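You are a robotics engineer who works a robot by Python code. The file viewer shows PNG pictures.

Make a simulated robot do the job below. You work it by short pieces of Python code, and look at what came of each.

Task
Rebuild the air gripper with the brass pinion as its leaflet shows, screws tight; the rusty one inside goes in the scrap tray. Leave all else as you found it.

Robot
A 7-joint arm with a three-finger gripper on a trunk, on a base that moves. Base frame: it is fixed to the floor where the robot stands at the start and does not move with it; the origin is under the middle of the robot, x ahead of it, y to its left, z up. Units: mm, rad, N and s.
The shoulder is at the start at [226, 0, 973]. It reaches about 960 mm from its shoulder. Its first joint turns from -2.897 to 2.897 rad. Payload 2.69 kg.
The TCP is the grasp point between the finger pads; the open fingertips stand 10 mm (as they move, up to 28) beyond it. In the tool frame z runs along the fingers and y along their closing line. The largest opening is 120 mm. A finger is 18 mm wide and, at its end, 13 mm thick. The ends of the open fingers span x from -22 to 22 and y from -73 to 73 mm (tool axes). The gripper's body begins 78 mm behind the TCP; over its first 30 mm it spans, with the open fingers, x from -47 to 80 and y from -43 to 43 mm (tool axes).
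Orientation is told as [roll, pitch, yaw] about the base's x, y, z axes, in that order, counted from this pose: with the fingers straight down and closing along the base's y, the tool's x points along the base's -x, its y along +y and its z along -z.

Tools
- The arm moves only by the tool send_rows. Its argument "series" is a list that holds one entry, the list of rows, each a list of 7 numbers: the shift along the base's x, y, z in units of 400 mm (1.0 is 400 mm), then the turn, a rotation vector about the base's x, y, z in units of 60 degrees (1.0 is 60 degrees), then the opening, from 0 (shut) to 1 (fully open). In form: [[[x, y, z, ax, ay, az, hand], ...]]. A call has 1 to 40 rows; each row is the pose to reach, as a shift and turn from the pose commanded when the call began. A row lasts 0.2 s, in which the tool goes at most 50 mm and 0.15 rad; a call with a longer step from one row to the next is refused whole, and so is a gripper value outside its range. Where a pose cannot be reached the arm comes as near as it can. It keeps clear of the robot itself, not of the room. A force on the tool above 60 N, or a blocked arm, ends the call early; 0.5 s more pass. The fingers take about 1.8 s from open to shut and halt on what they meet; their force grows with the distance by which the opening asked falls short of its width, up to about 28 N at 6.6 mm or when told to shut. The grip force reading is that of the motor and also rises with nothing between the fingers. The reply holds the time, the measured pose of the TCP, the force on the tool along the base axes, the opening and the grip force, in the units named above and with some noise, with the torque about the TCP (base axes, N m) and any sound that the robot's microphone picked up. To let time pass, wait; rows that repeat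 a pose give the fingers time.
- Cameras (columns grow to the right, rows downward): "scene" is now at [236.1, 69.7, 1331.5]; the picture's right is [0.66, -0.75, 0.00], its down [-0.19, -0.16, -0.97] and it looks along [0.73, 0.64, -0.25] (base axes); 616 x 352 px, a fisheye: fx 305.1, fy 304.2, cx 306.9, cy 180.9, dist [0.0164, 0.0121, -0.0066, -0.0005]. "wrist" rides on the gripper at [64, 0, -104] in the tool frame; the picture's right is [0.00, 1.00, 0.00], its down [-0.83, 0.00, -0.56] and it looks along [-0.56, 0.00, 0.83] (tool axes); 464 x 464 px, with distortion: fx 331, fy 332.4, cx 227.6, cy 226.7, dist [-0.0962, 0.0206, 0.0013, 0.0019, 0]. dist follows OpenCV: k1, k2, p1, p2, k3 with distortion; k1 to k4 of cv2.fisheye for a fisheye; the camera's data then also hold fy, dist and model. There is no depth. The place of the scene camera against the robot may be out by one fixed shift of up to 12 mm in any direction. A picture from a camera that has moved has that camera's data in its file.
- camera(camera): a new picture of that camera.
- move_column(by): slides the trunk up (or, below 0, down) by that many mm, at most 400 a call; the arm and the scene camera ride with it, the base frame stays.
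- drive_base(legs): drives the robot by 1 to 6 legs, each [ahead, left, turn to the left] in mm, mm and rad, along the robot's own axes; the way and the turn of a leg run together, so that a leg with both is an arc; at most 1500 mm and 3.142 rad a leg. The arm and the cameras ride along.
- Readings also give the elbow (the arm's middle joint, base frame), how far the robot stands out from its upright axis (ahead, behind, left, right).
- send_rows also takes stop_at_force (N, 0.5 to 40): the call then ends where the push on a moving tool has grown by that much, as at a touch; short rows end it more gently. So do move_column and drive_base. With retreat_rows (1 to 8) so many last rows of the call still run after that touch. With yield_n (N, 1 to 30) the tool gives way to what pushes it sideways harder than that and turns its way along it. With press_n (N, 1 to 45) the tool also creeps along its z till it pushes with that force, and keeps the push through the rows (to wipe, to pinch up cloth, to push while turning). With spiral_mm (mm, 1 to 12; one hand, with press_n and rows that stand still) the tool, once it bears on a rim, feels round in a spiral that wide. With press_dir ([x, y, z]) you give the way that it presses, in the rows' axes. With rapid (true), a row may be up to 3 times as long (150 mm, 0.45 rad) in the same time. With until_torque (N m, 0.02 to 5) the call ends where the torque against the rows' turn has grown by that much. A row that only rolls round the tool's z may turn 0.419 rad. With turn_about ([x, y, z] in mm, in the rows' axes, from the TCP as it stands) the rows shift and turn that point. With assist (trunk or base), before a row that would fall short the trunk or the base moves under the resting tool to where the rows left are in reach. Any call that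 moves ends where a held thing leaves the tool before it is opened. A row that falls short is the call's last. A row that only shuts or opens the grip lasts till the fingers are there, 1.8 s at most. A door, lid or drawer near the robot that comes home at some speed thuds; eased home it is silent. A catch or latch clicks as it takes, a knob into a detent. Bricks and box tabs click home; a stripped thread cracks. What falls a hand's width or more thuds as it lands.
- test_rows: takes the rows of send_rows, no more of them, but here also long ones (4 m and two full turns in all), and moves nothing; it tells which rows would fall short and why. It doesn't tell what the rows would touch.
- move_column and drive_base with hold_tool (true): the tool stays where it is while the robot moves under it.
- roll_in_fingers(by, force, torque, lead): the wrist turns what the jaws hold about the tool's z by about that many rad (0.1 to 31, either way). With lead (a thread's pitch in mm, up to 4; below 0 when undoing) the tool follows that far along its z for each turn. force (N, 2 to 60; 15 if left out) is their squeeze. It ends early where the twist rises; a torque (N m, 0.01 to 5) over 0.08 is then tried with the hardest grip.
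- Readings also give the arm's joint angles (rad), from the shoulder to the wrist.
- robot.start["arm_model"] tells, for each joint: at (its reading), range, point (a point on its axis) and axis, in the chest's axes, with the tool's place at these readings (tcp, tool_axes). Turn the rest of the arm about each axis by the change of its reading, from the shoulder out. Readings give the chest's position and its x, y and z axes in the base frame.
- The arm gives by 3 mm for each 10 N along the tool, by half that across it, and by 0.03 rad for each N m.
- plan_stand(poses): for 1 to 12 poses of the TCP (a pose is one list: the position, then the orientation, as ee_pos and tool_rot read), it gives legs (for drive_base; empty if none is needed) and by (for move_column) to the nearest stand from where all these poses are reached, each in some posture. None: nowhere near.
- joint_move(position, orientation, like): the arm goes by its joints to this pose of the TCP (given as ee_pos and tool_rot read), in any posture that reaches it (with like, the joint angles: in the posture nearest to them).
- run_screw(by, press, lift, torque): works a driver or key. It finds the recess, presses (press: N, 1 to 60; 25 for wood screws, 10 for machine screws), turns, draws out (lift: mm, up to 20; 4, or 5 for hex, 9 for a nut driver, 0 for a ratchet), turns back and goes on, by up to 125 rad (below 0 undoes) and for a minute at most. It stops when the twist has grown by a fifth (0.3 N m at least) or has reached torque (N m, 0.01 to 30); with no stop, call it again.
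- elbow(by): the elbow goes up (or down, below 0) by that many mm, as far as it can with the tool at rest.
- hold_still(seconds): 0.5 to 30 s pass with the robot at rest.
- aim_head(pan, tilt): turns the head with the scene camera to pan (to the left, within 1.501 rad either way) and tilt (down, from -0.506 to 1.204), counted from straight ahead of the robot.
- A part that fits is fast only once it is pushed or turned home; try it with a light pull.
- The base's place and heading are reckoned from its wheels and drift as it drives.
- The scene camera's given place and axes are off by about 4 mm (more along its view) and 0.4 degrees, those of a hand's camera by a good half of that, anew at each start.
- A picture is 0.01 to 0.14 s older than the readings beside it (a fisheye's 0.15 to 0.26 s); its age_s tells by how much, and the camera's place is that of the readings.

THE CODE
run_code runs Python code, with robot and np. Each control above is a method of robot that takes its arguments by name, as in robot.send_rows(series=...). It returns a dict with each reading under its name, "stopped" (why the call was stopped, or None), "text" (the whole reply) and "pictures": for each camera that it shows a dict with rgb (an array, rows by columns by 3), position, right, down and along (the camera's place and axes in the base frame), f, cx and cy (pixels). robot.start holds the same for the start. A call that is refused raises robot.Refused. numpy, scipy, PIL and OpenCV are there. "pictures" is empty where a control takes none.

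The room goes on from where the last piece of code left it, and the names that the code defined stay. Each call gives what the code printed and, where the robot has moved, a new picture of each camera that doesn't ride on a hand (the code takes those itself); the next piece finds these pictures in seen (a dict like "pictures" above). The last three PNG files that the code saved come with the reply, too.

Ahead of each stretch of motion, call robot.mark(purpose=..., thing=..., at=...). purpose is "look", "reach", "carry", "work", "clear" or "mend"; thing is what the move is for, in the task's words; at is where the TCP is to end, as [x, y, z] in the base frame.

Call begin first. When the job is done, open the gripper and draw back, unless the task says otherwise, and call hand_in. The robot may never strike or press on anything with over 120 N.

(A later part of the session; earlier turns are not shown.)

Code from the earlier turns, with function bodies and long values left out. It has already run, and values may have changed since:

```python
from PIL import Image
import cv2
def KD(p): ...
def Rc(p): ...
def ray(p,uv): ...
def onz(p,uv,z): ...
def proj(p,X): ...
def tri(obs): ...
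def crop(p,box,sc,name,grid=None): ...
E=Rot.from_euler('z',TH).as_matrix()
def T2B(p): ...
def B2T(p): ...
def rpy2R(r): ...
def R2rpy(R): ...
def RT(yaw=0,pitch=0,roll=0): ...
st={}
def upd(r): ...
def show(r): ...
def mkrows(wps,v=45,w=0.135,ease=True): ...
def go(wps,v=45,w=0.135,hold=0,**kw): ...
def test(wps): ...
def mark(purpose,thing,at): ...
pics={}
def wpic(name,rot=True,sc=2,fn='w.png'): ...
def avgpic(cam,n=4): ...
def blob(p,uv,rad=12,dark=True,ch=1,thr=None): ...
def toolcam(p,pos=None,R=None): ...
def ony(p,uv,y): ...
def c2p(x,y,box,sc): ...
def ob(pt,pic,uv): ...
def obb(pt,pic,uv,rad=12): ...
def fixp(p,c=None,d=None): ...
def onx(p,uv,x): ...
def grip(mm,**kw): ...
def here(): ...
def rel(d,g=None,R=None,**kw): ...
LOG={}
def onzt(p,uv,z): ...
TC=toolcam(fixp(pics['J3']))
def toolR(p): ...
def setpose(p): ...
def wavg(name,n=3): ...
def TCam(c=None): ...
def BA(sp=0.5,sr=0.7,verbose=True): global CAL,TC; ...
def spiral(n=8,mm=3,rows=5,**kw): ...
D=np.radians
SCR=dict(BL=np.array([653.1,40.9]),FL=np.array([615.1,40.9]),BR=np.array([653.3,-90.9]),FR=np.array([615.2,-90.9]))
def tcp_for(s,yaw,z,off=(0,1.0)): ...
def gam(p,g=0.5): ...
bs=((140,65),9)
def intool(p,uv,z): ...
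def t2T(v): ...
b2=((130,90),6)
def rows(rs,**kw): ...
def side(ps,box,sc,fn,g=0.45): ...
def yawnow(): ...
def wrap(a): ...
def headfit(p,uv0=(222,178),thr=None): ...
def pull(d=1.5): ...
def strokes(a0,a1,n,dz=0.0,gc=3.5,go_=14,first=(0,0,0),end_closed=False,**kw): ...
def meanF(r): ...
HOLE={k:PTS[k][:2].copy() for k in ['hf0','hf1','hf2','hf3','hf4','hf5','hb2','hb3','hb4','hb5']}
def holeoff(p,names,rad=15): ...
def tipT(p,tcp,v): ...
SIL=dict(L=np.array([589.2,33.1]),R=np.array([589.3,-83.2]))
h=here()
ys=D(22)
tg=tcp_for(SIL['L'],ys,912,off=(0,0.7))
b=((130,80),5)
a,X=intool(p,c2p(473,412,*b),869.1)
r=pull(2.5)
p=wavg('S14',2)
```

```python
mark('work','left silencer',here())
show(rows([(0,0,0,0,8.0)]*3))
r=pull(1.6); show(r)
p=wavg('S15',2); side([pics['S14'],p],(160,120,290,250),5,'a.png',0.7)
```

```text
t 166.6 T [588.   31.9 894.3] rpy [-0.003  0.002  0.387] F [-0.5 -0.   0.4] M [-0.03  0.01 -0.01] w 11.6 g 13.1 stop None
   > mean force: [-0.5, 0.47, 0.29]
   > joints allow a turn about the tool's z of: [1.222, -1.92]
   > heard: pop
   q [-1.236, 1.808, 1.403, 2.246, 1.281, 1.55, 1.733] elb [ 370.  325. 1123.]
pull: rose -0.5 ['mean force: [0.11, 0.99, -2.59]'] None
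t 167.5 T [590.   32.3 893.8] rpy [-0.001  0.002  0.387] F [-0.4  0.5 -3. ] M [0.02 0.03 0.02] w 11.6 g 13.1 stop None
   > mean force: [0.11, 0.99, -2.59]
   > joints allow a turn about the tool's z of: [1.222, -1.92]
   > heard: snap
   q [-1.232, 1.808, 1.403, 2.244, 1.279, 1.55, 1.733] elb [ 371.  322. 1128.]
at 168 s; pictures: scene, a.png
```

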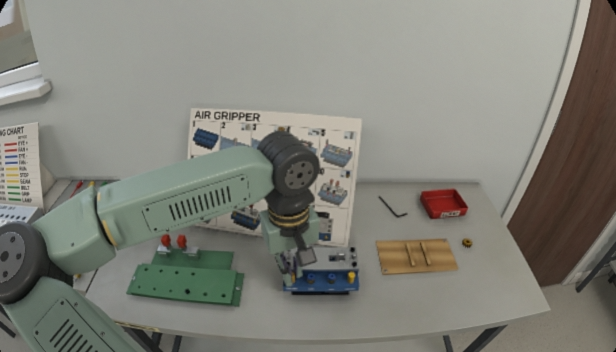

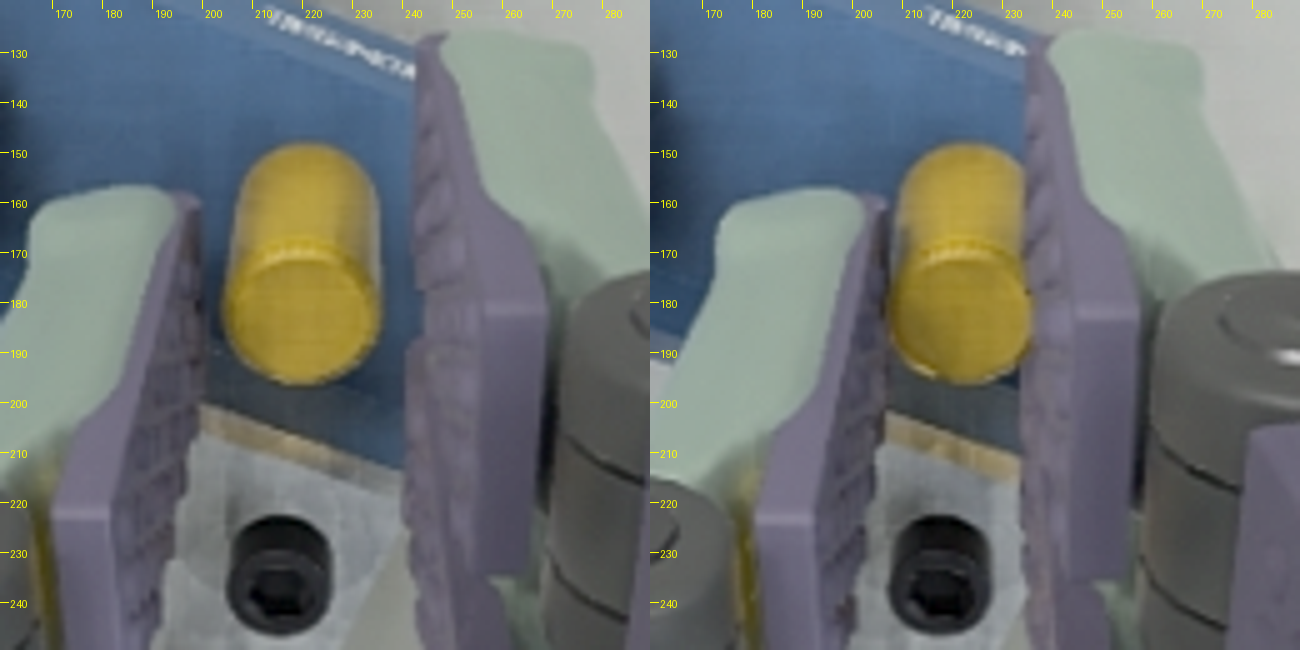

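```python
LOG['silL_seat']=(here(),st['R'].copy())
show(rows([(0,0,z,0,7.5) for z in (1,2,3,4,4)],stop_at_force=15))
p=wavg('S16',2); side([pics['S15'],p],(160,120,290,250),5,'a.png',0.7)
```

```text
t 169.0 T [590.5  31.2 899.4] rpy [-0.003  0.004  0.387] F [-0.9  0.4  0.1] M [0.02 0.03 0.01] w 11.6 g 12.9 stop None
   > joints allow a turn about the tool's z of: [1.222, -1.745]
   > heard: pop
   q [-1.23, 1.813, 1.391, 2.236, 1.267, 1.559, 1.737] elb [ 373.  321. 1127.]
at 169 s; pictures: scene, a.png
```

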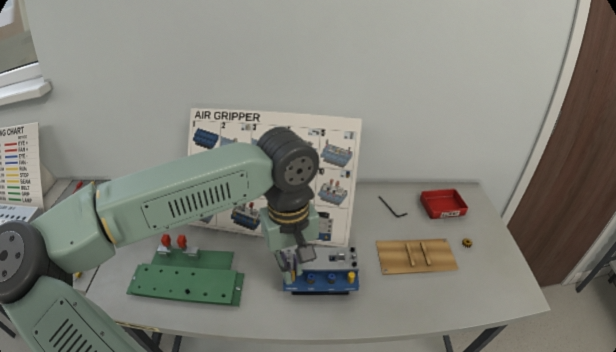

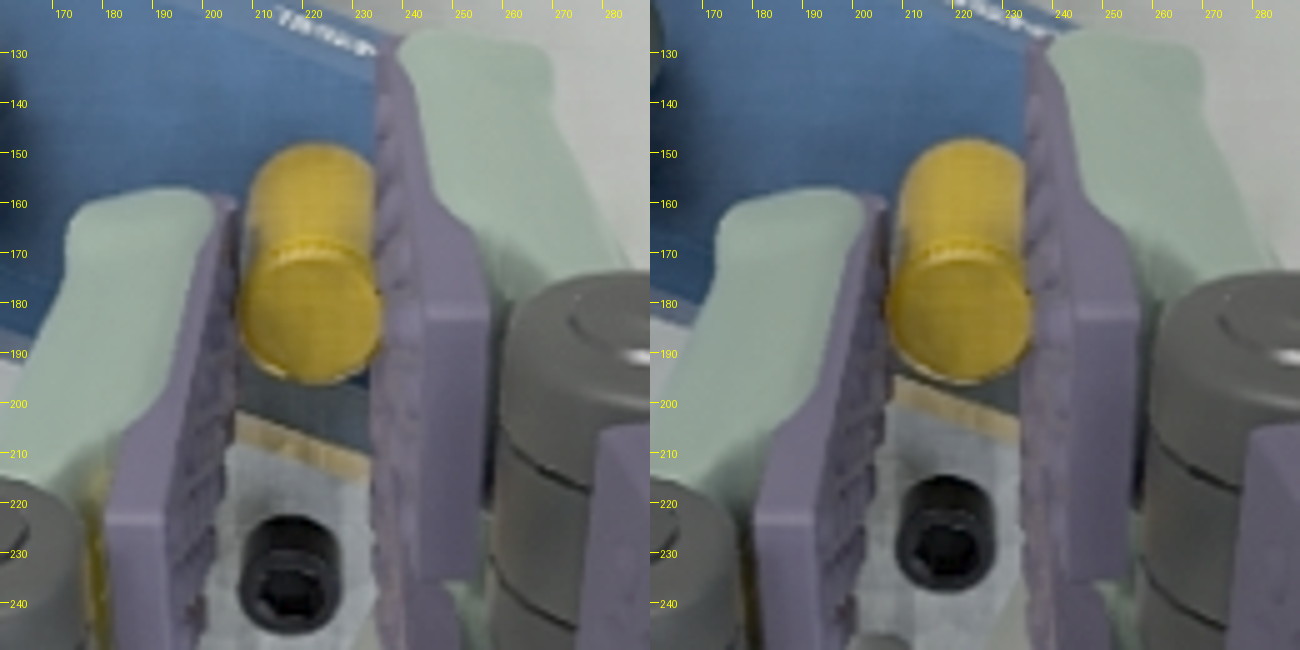

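```python
print('top',onzt(TC,(222,196.6),25.3)+[6.7,0,0],'bottom seated',onx(TC,(223,148.2),6.7-0.3))
yh=D(22)
tg=tcp_for(HOLE['hb2'],yh,880,off=(0.3,0.7))
mark('carry','left silencer',tcp_for(HOLE['hb2'],yh,860,off=(0.3,0.7)))
h=here()
go([(h+[0,0,12],None,None),(h+[0,15,35],None,None),((610,190,920),RT(yh),None),(tg+[0,0,12],RT(yh),None),(tg,RT(yh),None)],v=[8,22,40,35,12])
p=wavg('H4',3); crop(gam(p,0.6),(120,40,330,230),5,'a.png',10)
```

```text
top [-0.65  0.42 25.3 ] bottom seated [ 6.4   0.68 45.81]
t 172.1 T [618.2 254.5 880.1] rpy [-0.004  0.002  0.387] F [-0.4 -0.2 -0.2] M [-0.02 -0.04 -0.02] w 11.6 g 12.8 stop None
   > joints allow a turn about the tool's z of: [0.524, -3.665]
   q [-1.529, 1.679, 1.44, 1.913, 1.421, 1.656, 2.365] elb [ 274.  360. 1076.]
at 172 s; pictures: scene, a.png
```

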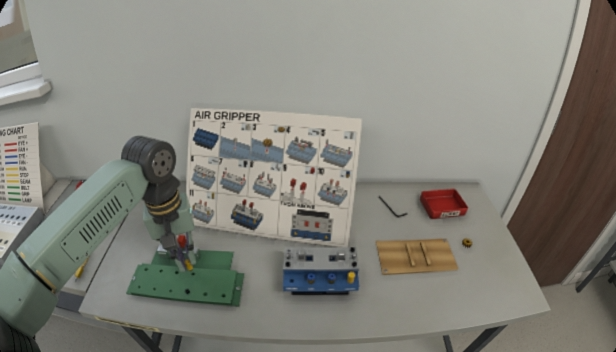

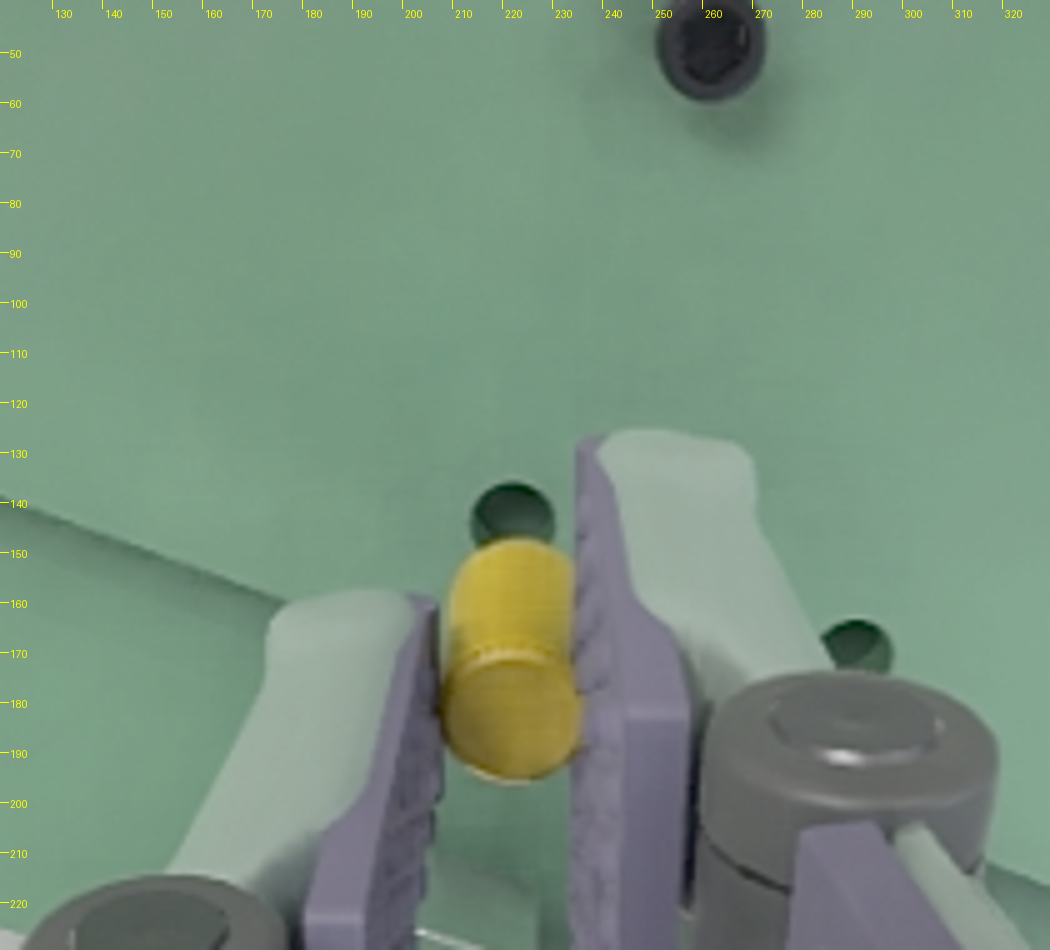

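```python
p=pics['H4']
a,X=intool(p,(222.1,135.8),811.5); a=a-[4.3,0,0]; print(a,X)
d=t2T((a[0]-0.5,a[1]-0.6,0)); print(d)
rel((d[0]*0.6,d[1]*0.6,-13),v=7)
p=wavg('H5',2); print(intool(p,blob(p,(267,49),18,ch=None,thr=75)[0],818),intool(pics['H4'],blob(pics['H4'],(262,48),18,ch=None,thr=75)[0],818)); crop(gam(p,0.6),(120,20,330,230),4,'a.png',10)
```

```text
[ 0.26 -0.05 68.75] [613.39 252.51 811.5 ]
[ 0.46 -0.51  0.  ]
t 173.5 T [618.4 254.9 867.6] rpy [-0.003  0.002  0.387] F [-0.3 -0.5 -0.7] M [-0.   -0.01  0.  ] w 11.6 g 12.8 stop None
   > joints allow a turn about the tool's z of: [0.524, -4.189]
   q [-1.529, 1.663, 1.463, 1.92, 1.443, 1.639, 2.361] elb [ 271.  362. 1070.]
(array([46.92, 17.91, 49.63]), array([568.52, 254.02, 818.  ])) (array([46.23, 17.04, 62.27]), array([568.35, 252.68, 818.  ]))
at 174 s; pictures: scene, a.png
```

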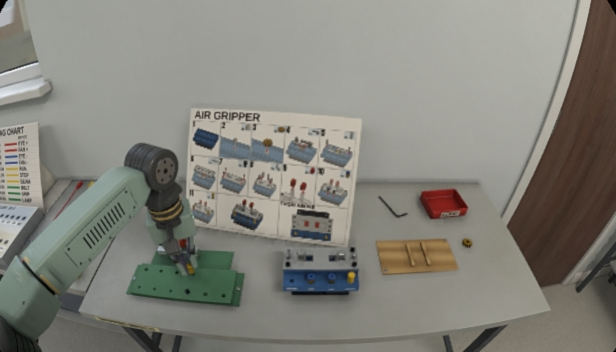

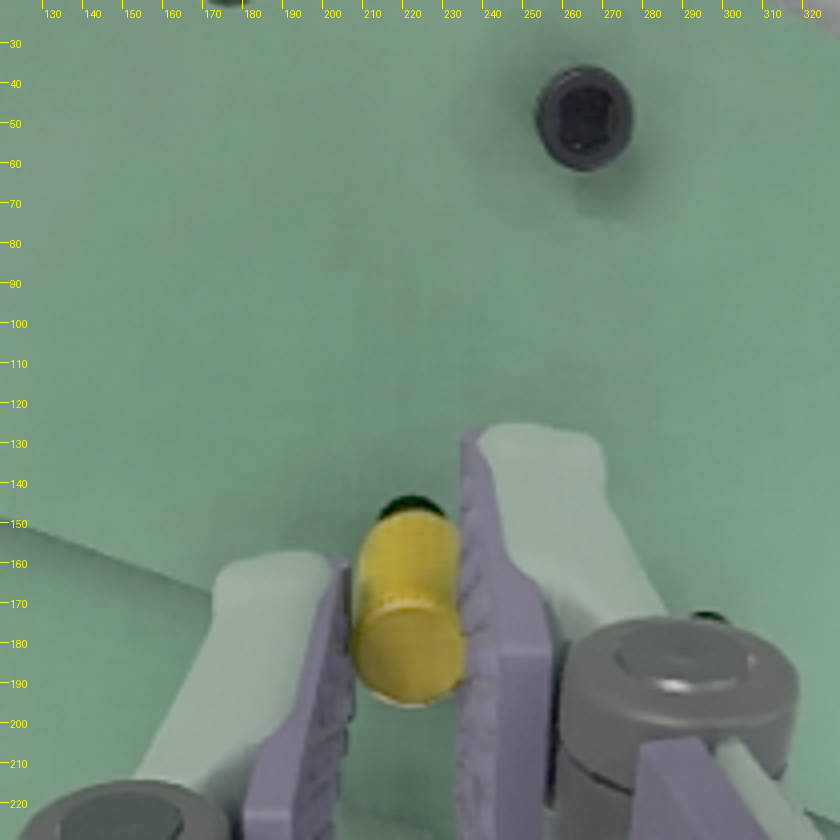

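```python
rel((0,0,-12),v=2.5,stop_at_force=2.5)
p=wavg('H6',2); crop(gam(p,0.6),(180,120,270,210),7,'a.png',10)
```

```text
t 175.4 T [618.8 254.7 856.9] rpy [-0.003  0.002  0.387] F [-0.6 -0.1 -0.1] M [-0.01 -0.05 -0.01] w 11.6 g 12.7 stop stopped in row 7: the force on the tool changed by as much as was asked; the commanded pose now lies on the row's line, as far along as the tool got
   > joints allow a turn about the tool's z of: [0.524, -4.887]
   > stopped in row 7: the force on the tool changed by as much as was asked; the commanded pose now lies on the row's line, as far along as the tool got
   q [-1.531, 1.653, 1.478, 1.927, 1.459, 1.628, 2.36] elb [ 276.  363. 1069.]
at 175 s; pictures: scene, a.png
```

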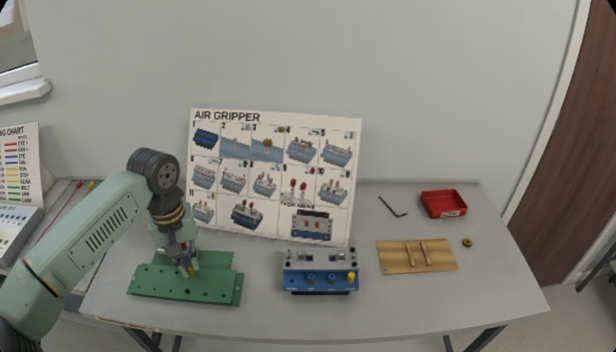

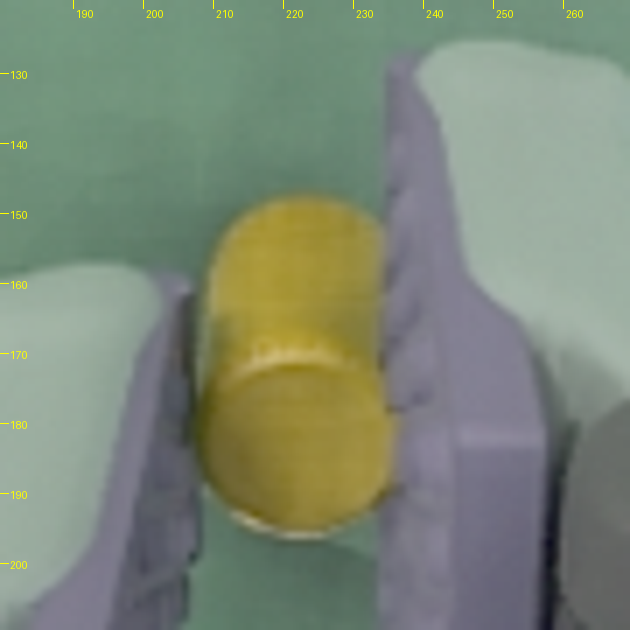

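```python
LOG['hb2_park']=(here(),st['R'].copy())
mark('clear','left silencer',here()+[0,0,25])
grip(20)
h=here(); y0=D(13)
tg=tcp_for(SCR['FL'],y0,914,off=(0,1.2))
mark('reach','front left screw',tcp_for(SCR['FL'],y0,894.5,off=(0,1.2)))
go([(h+[0,0,14],None,None),((615,190,915),RT(D(18)),18),(tg+[0,25,18],RT(y0),17),(tg,RT(y0),17)],v=[14,45,45,20])
def headpos(p,ztop,s):
    uv=proj(fixp(p),T2B([s[0],s[1],ztop])); hf=headfit(p,(int(round(uv[0])),int(round(uv[1]))-3))
    a,X=intool(p,(hf[0],hf[2]),ztop-0.3); return a+[5.0,0,0],hf
p=wavg('S17',2); print(headpos(p,870.2,SCR['FL'])); print(headpos(pics['S1'],870.2,SCR['BL']),headpos(pics['S3'],870.2,SCR['BL'])); crop(gam(p,0.6),(130,80,330,260),5,'a.png',10)
```

```text
t 175.9 T [618.8 254.7 856.9] rpy [-0.003  0.002  0.387] F [ 0.6  0.6 -0.2] M [-0.03  0.04  0.  ] w 19.4 g 0.0 stop None
   > mean force: [-0.22, -0.31, 0.36]
   > joints allow a turn about the tool's z of: [0.524, -4.887]
   q [-1.531, 1.653, 1.478, 1.927, 1.459, 1.628, 2.36] elb [ 274.  361. 1066.]
t 178.1 T [614.7  41.4 914.3] rpy [-0.001 -0.008  0.226] F [0.  0.  0.1] M [0.   0.01 0.01] w 17.9 g 0.0 stop None
   > joints allow a turn about the tool's z of: [1.047, -2.269]
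   q [-1.197, 1.785, 1.358, 2.149, 1.279, 1.623, 1.939] elb [ 382.  319. 1121.]
(array([ 0.02,  0.43, 44.62]), array([222.55, 148.23, 172.31,  20.54]))
(array([ 0.78, -0.28, 50.36]), array([221.21, 142.59, 165.88,  19.99])) (array([-0.46,  0.38, 24.5 ]), array([221.84, 166.5 , 193.53,  23.44]))
at 178 s; pictures: scene, a.png
```

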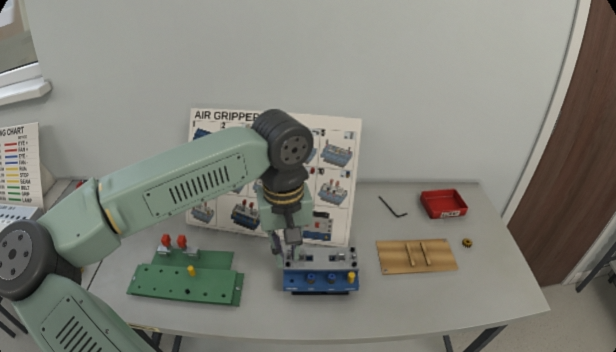

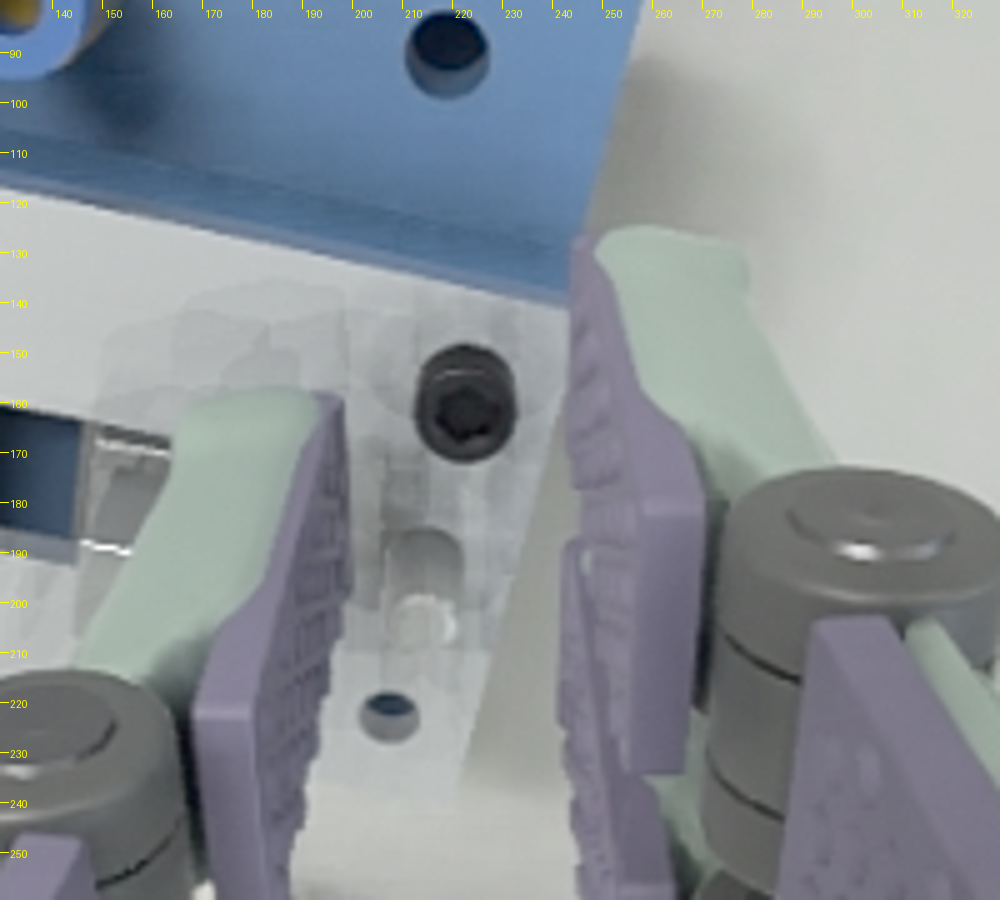

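```python
d=t2T((0,-0.7,0))
go([(here()+d+[0,0,-14],RT(D(11)),14),(here()+d+[0,0,-19.4],RT(D(11)),14)],v=[8,3],stop_at_force=3)
p=wavg('S18',2); print(headpos(p,870.2,SCR['FL']),p['d']@E); crop(gam(p,0.6),(150,120,300,260),5,'a.png',10)
```

```text
t 179.8 T [615.4  39.7 896. ] rpy [0.    0.003 0.189] F [1.1 0.8 0.3] M [-0.02  0.01 -0.05] w 13.6 g 0.0 stop None
   > joints allow a turn about the tool's z of: [1.047, -2.793]
   q [-1.19, 1.759, 1.4, 2.161, 1.316, 1.606, 1.969] elb [ 389.  321. 1107.]
(array([-1.11,  1.51, 26.03]), array([224.58, 166.48, 193.19,  22.53])) [-0.09 -0.17 -0.11]
at 180 s; pictures: scene, a.png
```

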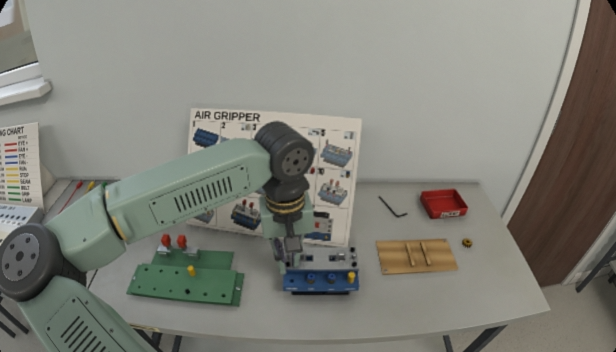

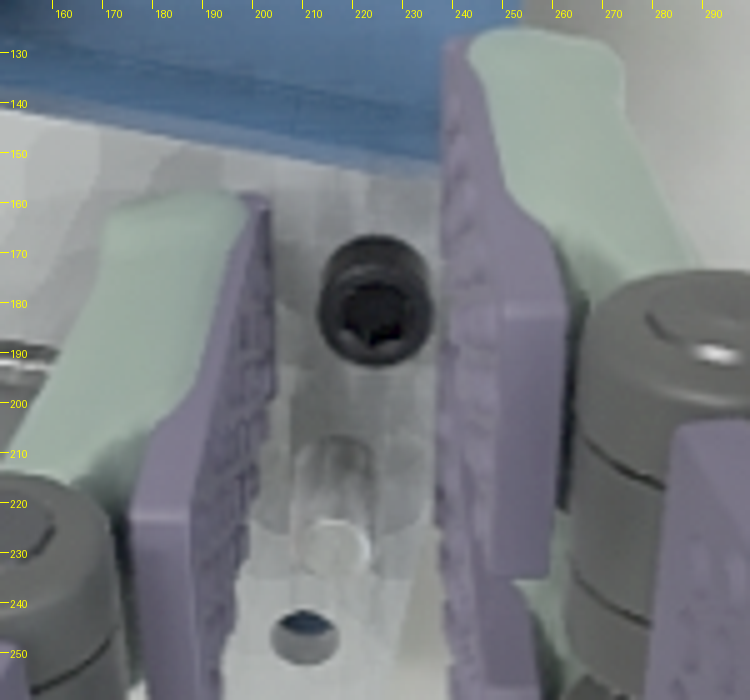

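```python
def strokes(a0,a1,n,dz=0.0,gc=3.5,go_=14,first=(0,0,0),end_closed=False,**kw):
    y=yawnow(); A0=wrap(a0-y); A1=A0+(a1-a0); rs=[]; fx,fy,z=first
    if st['g']*120<go_-1: rs.append((0,0,0,0,go_))
    if abs(A0)>0.03:
        if abs(A0)>0.4: rs.append((fx,fy,z,A0/2,go_))
        rs+= [(fx,fy,z,A0,go_)]*2
    elif np.linalg.norm(first)>0.4: rs+= [(fx,fy,z,A0,go_)]*(2 if n<5 else 1)
    for i in range(n):
        rs+=[(fx,fy,z,A0,gc),(fx,fy,z+dz/2,(A0+A1)/2,gc),(fx,fy,z+dz,A1,gc),(fx,fy,z+dz,A1,gc)]; z+=dz
        if i==n-1 and end_closed: break
        rs+=[(fx,fy,z,A1,go_),(fx,fy,z,(A0+A1)/2,go_),(fx,fy,z,A0,go_)]
        if i<n-1: rs+=[(fx,fy,z,A0,go_)]
    return rows(rs,**kw)
mark('work','front left screw',here())
d=t2T((-0.4,0,0))
show(strokes(D(10.5),D(42),4,dz=0.1,first=(d[0],d[1],-1.1)))
p=wavg('S19',2); print(headpos(p,870.6,SCR['FL']),p['d']@E); side([pics['S18'],p],(195,155,245,250),9,'a.png')
```

```text
t 190.0 T [615.5  39.7 894.2] rpy [0.001 0.004 0.177] F [ 0.8 -0.6  0.5] M [ 0.01 -0.03 -0.01] w 14.0 g 0.1 stop None
   > joints allow a turn about the tool's z of: [1.047, -2.793]
   q [-1.189, 1.754, 1.398, 2.159, 1.319, 1.613, 1.979] elb [ 392.  318. 1106.]
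(array([-0.45,  1.38, 23.93]), array([224.23, 167.24, 194.17,  23.2 ])) [-0.11 -0.62  0.09]
at 190 s; pictures: scene, a.png
```

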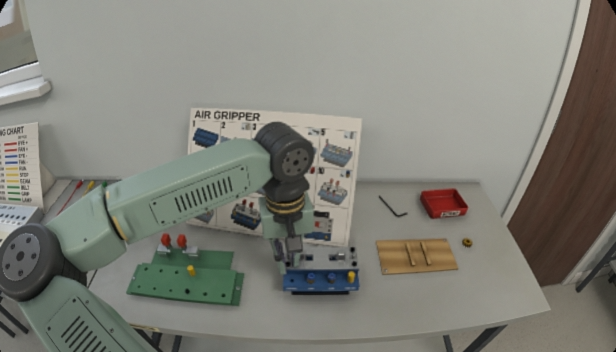

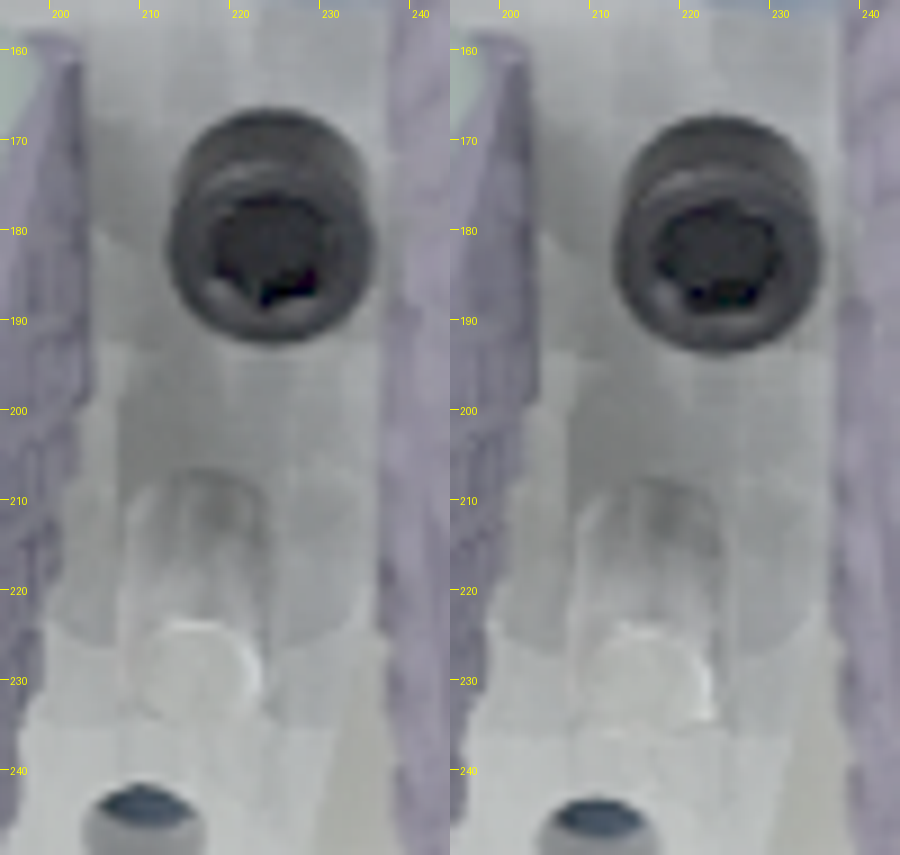

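```python
def holev(p,uv):
    return blob(p,uv,11,ch=None,thr=125)[0]
def track(p,s,ref):
    a,hf=headpos(p,871.5,s); hv=holev(p,ref); print('head',a,hf,'ref',hv,'gap',round(hf[2]-hv[1],2))
track(pics['S18'],SCR['FL'],(210,245));track(pics['S19'],SCR['FL'],(210,245))
for i in range(4):
    r=strokes(D(10.5),D(42),5,dz=0.1); print(r['stopped'],here(),yawnow(),[l for l in r['text'].split('\n') if 'heard' in l])
    if r['stopped']: break
    p=wavg('S20',2); track(p,SCR['FL'],(210,245))
side([pics['S18'],p],(195,155,245,255),9,'a.png')
```

```text
head [-0.42  1.5  24.73] [224.52 166.48 193.19  23.29] ref [210.45 242.39] gap -49.19
head [ 0.03  1.37 23.03] [224.17 167.24 194.17  23.13] ref [210.62 243.35] gap -49.19
None [614.98  41.24 894.9 ] 0.19299999999999995 []
head [ 0.2   0.7  24.11] [222.6  165.7  192.57  23.48] ref [208.96 244.37] gap -51.81
None [615.12  39.73 896.7 ] 0.18300000000000005 []
head [-0.98  1.4  25.4 ] [224.3  166.7  193.61  23.03] ref [210.78 243.13] gap -49.52
None [613.93  38.01 896.  ] 0.182 []
head [-0.54  2.15 24.96] [226.08 166.52 193.19  23.06] ref [211.45 242.6 ] gap -49.41
None [615.05  40.17 896.9 ] 0.18000000000000005 []
head [ 0.14  1.17 26.33] [223.76 172.76 190.21  22.82] ref [210.91 242.07] gap -51.86
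at 238 s; pictures: scene, a.png
```

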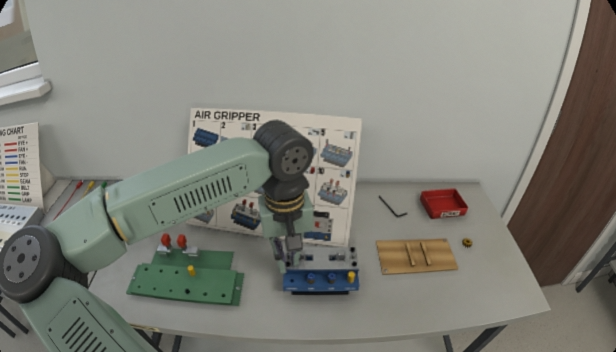

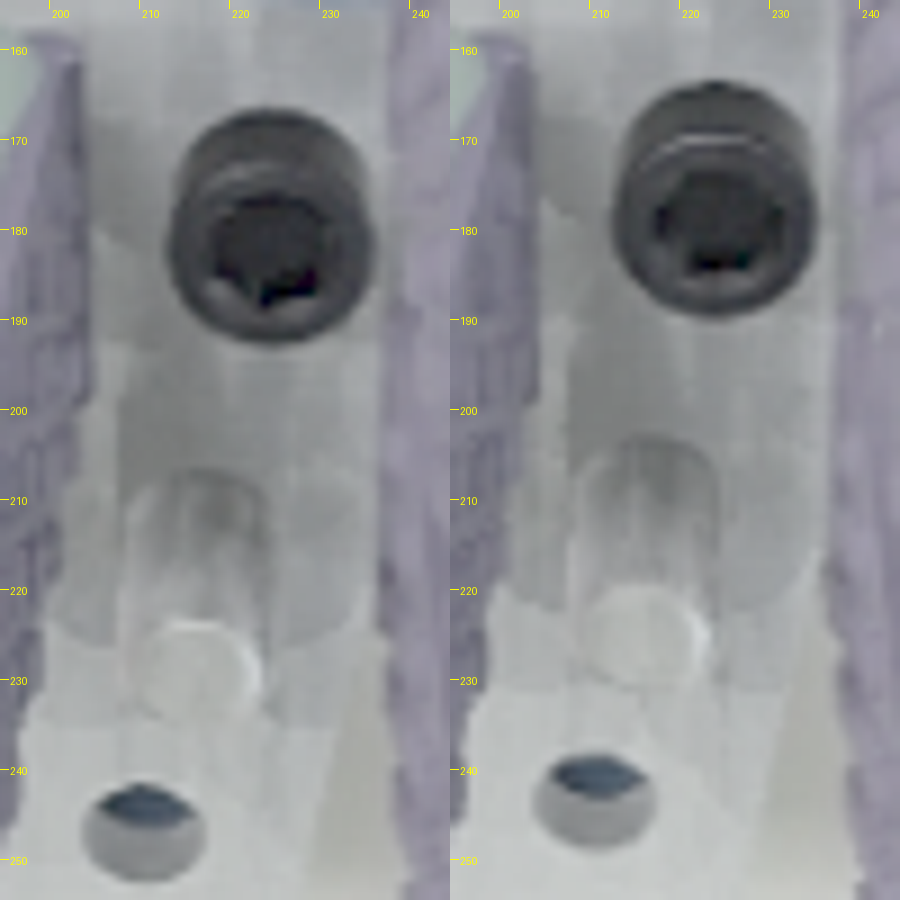

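```python
mark('mend','front left screw',here()+[0,0,-2.3])
show(rows([(0,0,-2.3,0,14)]*2))
p=wavg('S21',4)
show(rows([(0,0,0,0,0)]*3))
for i in range(3):
    show(rows([(0,0,0,0.18,0)]*3))
show(rows([(0,0,0,0,14),(0,0,0,-0.27,14),(0,0,0,-0.54,14),(0,0,0,-0.54,14)]))
p=wavg('S22',4); side([pics['S18'],pics['S21'],p],(200,155,245,255),9,'a.png')
```

```text
t 238.7 T [616.1  39.7 893.8] rpy [-0.001  0.002  0.187] F [0.8 0.6 0.9] M [-0.    0.02  0.  ] w 14.0 g 0.0 stop None
   > joints allow a turn about the tool's z of: [1.047, -2.967]
   q [-1.187, 1.74, 1.393, 2.159, 1.328, 1.621, 1.97] elb [ 389.  319. 1101.]
t 239.9 T [614.6  39.2 894. ] rpy [-0.003  0.002  0.185] F [-2.1 -1.2  0. ] M [-0.04  0.   -0.03] w 5.3 g 27.1 stop None
   > mean force: [-0.78, -0.89, 0.17]
   > joints allow a turn about the tool's z of: [1.047, -2.967]
   q [-1.189, 1.74, 1.391, 2.159, 1.328, 1.621, 1.97] elb [ 389.  319. 1101.]
t 240.8 T [614.9  39.2 894.1] rpy [0.004 0.005 0.361] F [ 1.3 -0.4 -0.7] M [ 0.02 -0.03 -0.02] w 5.3 g 27.3 stop None
   > mean force: [0.55, -0.56, 0.26]
   > joints allow a turn about the tool's z of: [1.222, -2.793]
   q [-1.187, 1.759, 1.401, 2.155, 1.316, 1.609, 1.798] elb [ 388.  320. 1110.]
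t 241.5 T [615.1  39.3 894.2] rpy [0.    0.003 0.545] F [ 2.6 -0.4  0.5] M [-0.01 -0.07 -0.06] w 5.3 g 26.4 stop None
   > mean force: [2.76, 0.74, 0.42]
   > joints allow a turn about the tool's z of: [1.396, -2.618]
   q [-1.192, 1.775, 1.408, 2.159, 1.311, 1.588, 1.62] elb [ 385.  320. 1116.]
t 242.2 T [616.2  39.5 894.4] rpy [-0.004  0.     0.724] F [2.6 0.9 0.7] M [-0.02 -0.    0.02] w 5.3 g 26.8 stop None
   > mean force: [3.0, 0.72, 0.05]
   > joints allow a turn about the tool's z of: [1.571, -2.443]
   q [-1.197, 1.794, 1.417, 2.159, 1.302, 1.569, 1.443] elb [ 384.  317. 1121.]
t 243.5 T [616.   38.9 894.6] rpy [0.001 0.006 0.178] F [0.4 0.4 0.2] M [ 0.01 -0.    0.01] w 14.3 g 0.1 stop None
   > joints allow a turn about the tool's z of: [1.047, -2.967]
   q [-1.185, 1.737, 1.391, 2.157, 1.328, 1.628, 1.977] elb [ 392.  320. 1100.]
at 243 s; pictures: scene, a.png
```

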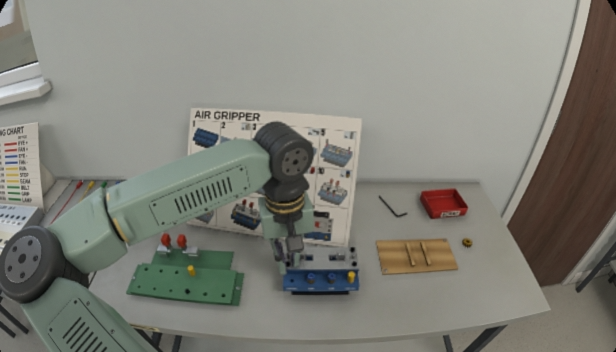

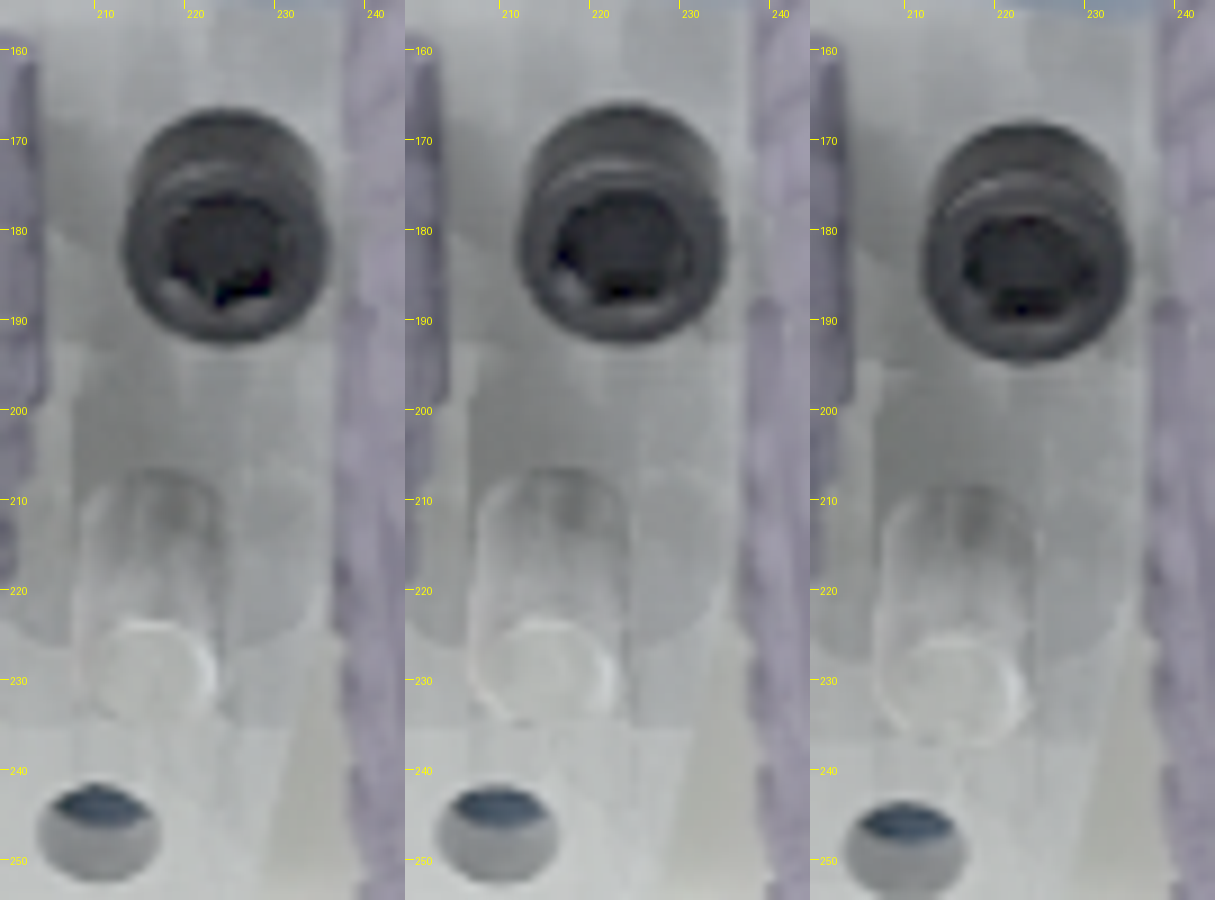

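```python
def rect(p,cT,half=7,n=141):
    xs=np.linspace(-half,half,n); Xg,Yg=np.meshgrid(xs,xs,indexing='ij')
    P=np.c_[cT[0]-Xg.ravel(),cT[1]-Yg.ravel(),np.full(n*n,cT[2])]
    uv=proj(fixp(p),T2B(P)).astype(np.float32)
    return cv2.remap(p['rgb'].astype(np.float32).mean(2),uv[:,0].reshape(n,n),uv[:,1].reshape(n,n),cv2.INTER_CUBIC)
def headT(p,s,z):
    a,hf=headpos(p,z,s); return B2T(p['pt']+0.5*p['d']+p['Rt']@a)+[0,0,0.3]
def hexang(p,c):
    im=rect(p,c); n=141; xs=np.linspace(-7,7,n); Xg,Yg=np.meshgrid(-xs,-xs,indexing='ij')
    r=np.hypot(Xg,Yg); th=np.arctan2(Yg,Xg); w=np.exp(-((r-2.75)/0.45)**2)
    f=np.log(np.clip(im,12,80)); f=f-(f*w).sum()/w.sum()
    h=-(f*w*np.exp(6j*th)).sum()/w.sum()
    return np.degrees(np.angle(h))/6%60,abs(h),im
ims=[]
for k,s in [('S3','BL'),('S6','BL'),('S7','BL'),('S8','BL'),('S1','FL'),('S3','FL'),('S8','FL'),('S17','FL'),('S18','FL'),('S19','FL'),('S21','FL'),('S22','FL')]:
    p=pics[k]
    if s=='FL' and k in('S1','S3','S8'):
        uv={'S1':c2p(244,235,*bs),'S3':c2p(167,109,*b2),'S8':(155,110.2)}[k]; c=B2T(onz(fixp(p),uv,870.2))
    else: c=headT(p,SCR[s],870.4)
    a,m,im=hexang(p,c); print(k,s,c,round(a,1),round(m,3)); ims.append(im)
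o=np.vstack([np.hstack(ims[i:i+4]) for i in (0,4,8)])
Image.fromarray((np.clip(o/45,0,1)**0.7*255).astype(np.uint8)).resize((1128,846),Image.BICUBIC).save('a.png')
```

```text
S3 BL [652.86  41.36 870.4 ] 58.4 0.022
S6 BL [653.35  41.37 870.38] 53.0 0.017
S7 BL [653.87  41.21 870.38] 52.0 0.011
S8 BL [654.69  39.95 870.39] 59.8 0.012
S1 FL [614.65  40.65 870.2 ] 16.4 0.019
S3 FL [614.55  41.52 870.2 ] 53.0 0.009
S8 FL [615.79  41.15 870.2 ] 47.1 0.011
S17 FL [615.5   41.61 870.36] 1.3 0.061
S18 FL [616.04  41.32 870.41] 59.0 0.041
S19 FL [615.69  40.84 870.42] 48.8 0.046
S21 FL [615.52  40.59 870.4 ] 50.6 0.053
S22 FL [615.45  40.6  870.43] 46.6 0.026
at 243 s; pictures: a.png
```

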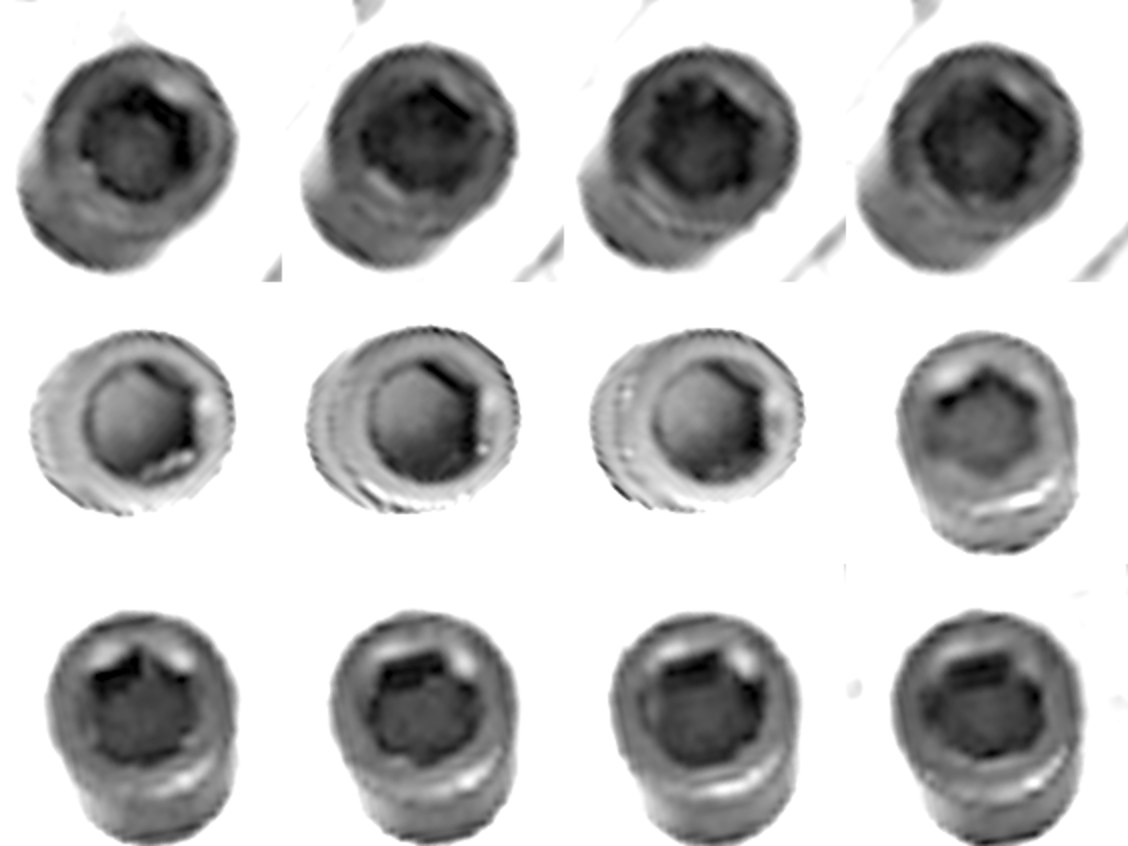

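```python
show(rows([(0,0,0,0,0)]*2))
p=wavg('S23',3)
r=rows([(0,0,0,a,0) for a in (0.06,0.12,0.18,0.24,0.30)],until_torque=0.07); show(r)
p=wavg('S24',3); side([pics['S23'],p],(200,155,245,255),9,'a.png')
```

```text
t 244.5 T [616.3  38.6 894.7] rpy [0.001 0.006 0.177] F [-1.3  0.2  1.3] M [-0.03  0.08  0.02] w 6.6 g 27.1 stop None
   > mean force: [0.78, 0.36, 0.55]
   > joints allow a turn about the tool's z of: [1.047, -2.967]
   q [-1.185, 1.737, 1.391, 2.155, 1.326, 1.628, 1.977] elb [ 392.  320. 1100.]
t 245.7 T [615.5  39.5 892.9] rpy [-0.001  0.006  0.477] F [ 4.6 -0.4 -0.1] M [ 0.05 -0.08 -0.03] w 5.3 g 26.9 stop None
   > joints allow a turn about the tool's z of: [1.396, -2.618]
   q [-1.19, 1.765, 1.405, 2.155, 1.312, 1.599, 1.688] elb [ 386.  318. 1110.]
at 246 s; pictures: scene, a.png
```

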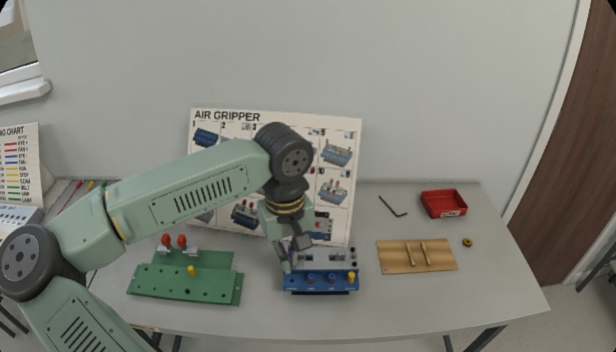

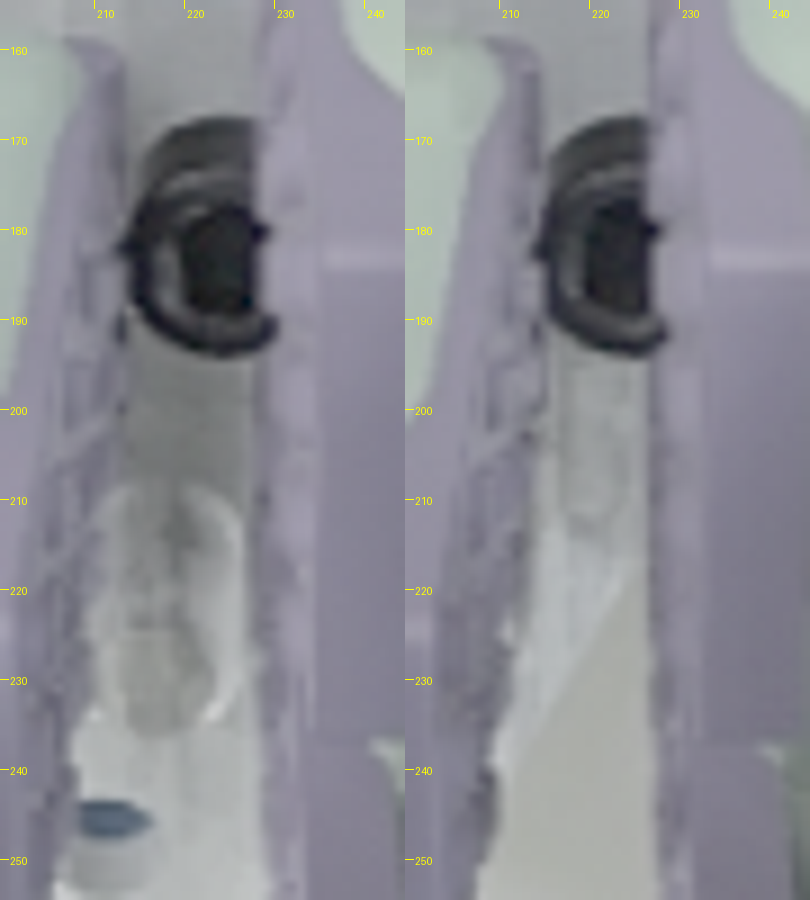

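```python
show(rows([(0,0,0,0.2,0),(0,0,0,0.2,0),(0,0,0,0.2,0)]))
show(rows([(0,0,0,0,16)]))
p=wavg('S25',6)
show(rows([(0,0,0,-0.24,16),(0,0,0,-0.48,16)]))
p=wavg('S26',6)
ims=[]
for k in ['S22','S25','S26']:
    p=pics[k]; c=headT(p,SCR['FL'],870.4); a,m,im=hexang(p,c); print(k,c,round(a,1),round(m,3)); ims.append(im)
Image.fromarray((np.clip(np.hstack(ims)/45,0,1)**0.7*255).astype(np.uint8)).resize((1269,423),Image.BICUBIC).save('a.png')
side([pics['S22'],pics['S25'],p],(200,155,245,255),9,'b.png')
```

```text
t 246.3 T [615.6  39.7 893. ] rpy [-0.002  0.     0.677] F [3.4 0.4 0. ] M [ 0.   -0.09  0.  ] w 5.3 g 26.9 stop None
   > mean force: [4.3, 0.42, 0.21]
   > joints allow a turn about the tool's z of: [1.571, -2.443]
   q [-1.196, 1.785, 1.414, 2.159, 1.307, 1.578, 1.487] elb [ 386.  320. 1115.]
t 247.1 T [614.   40.2 893.6] rpy [0.003 0.007 0.68 ] F [ 0.6  0.2 -0.4] M [-0.   -0.01  0.01] w 16.0 g 0.0 stop None
   > mean force: [1.08, -0.01, 0.58]
   > joints allow a turn about the tool's z of: [1.571, -2.443]
   q [-1.194, 1.785, 1.415, 2.155, 1.3, 1.581, 1.489] elb [ 386.  318. 1118.]
t 248.1 T [614.1  39.9 893.8] rpy [-0.001  0.007  0.198] F [-0.3  0.9 -0.6] M [-0.02  0.01 -0.03] w 16.0 g 0.1 stop None
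   > joints allow a turn about the tool's z of: [1.047, -2.967]
   q [-1.185, 1.737, 1.391, 2.155, 1.326, 1.63, 1.957] elb [ 392.  320. 1099.]
S22 [615.45  40.6  870.43] 46.6 0.026
S25 [613.54  39.97 870.43] 58.5 0.018
S26 [614.85  41.55 870.44] 48.4 0.03
at 248 s; pictures: scene, a.png, b.png
```

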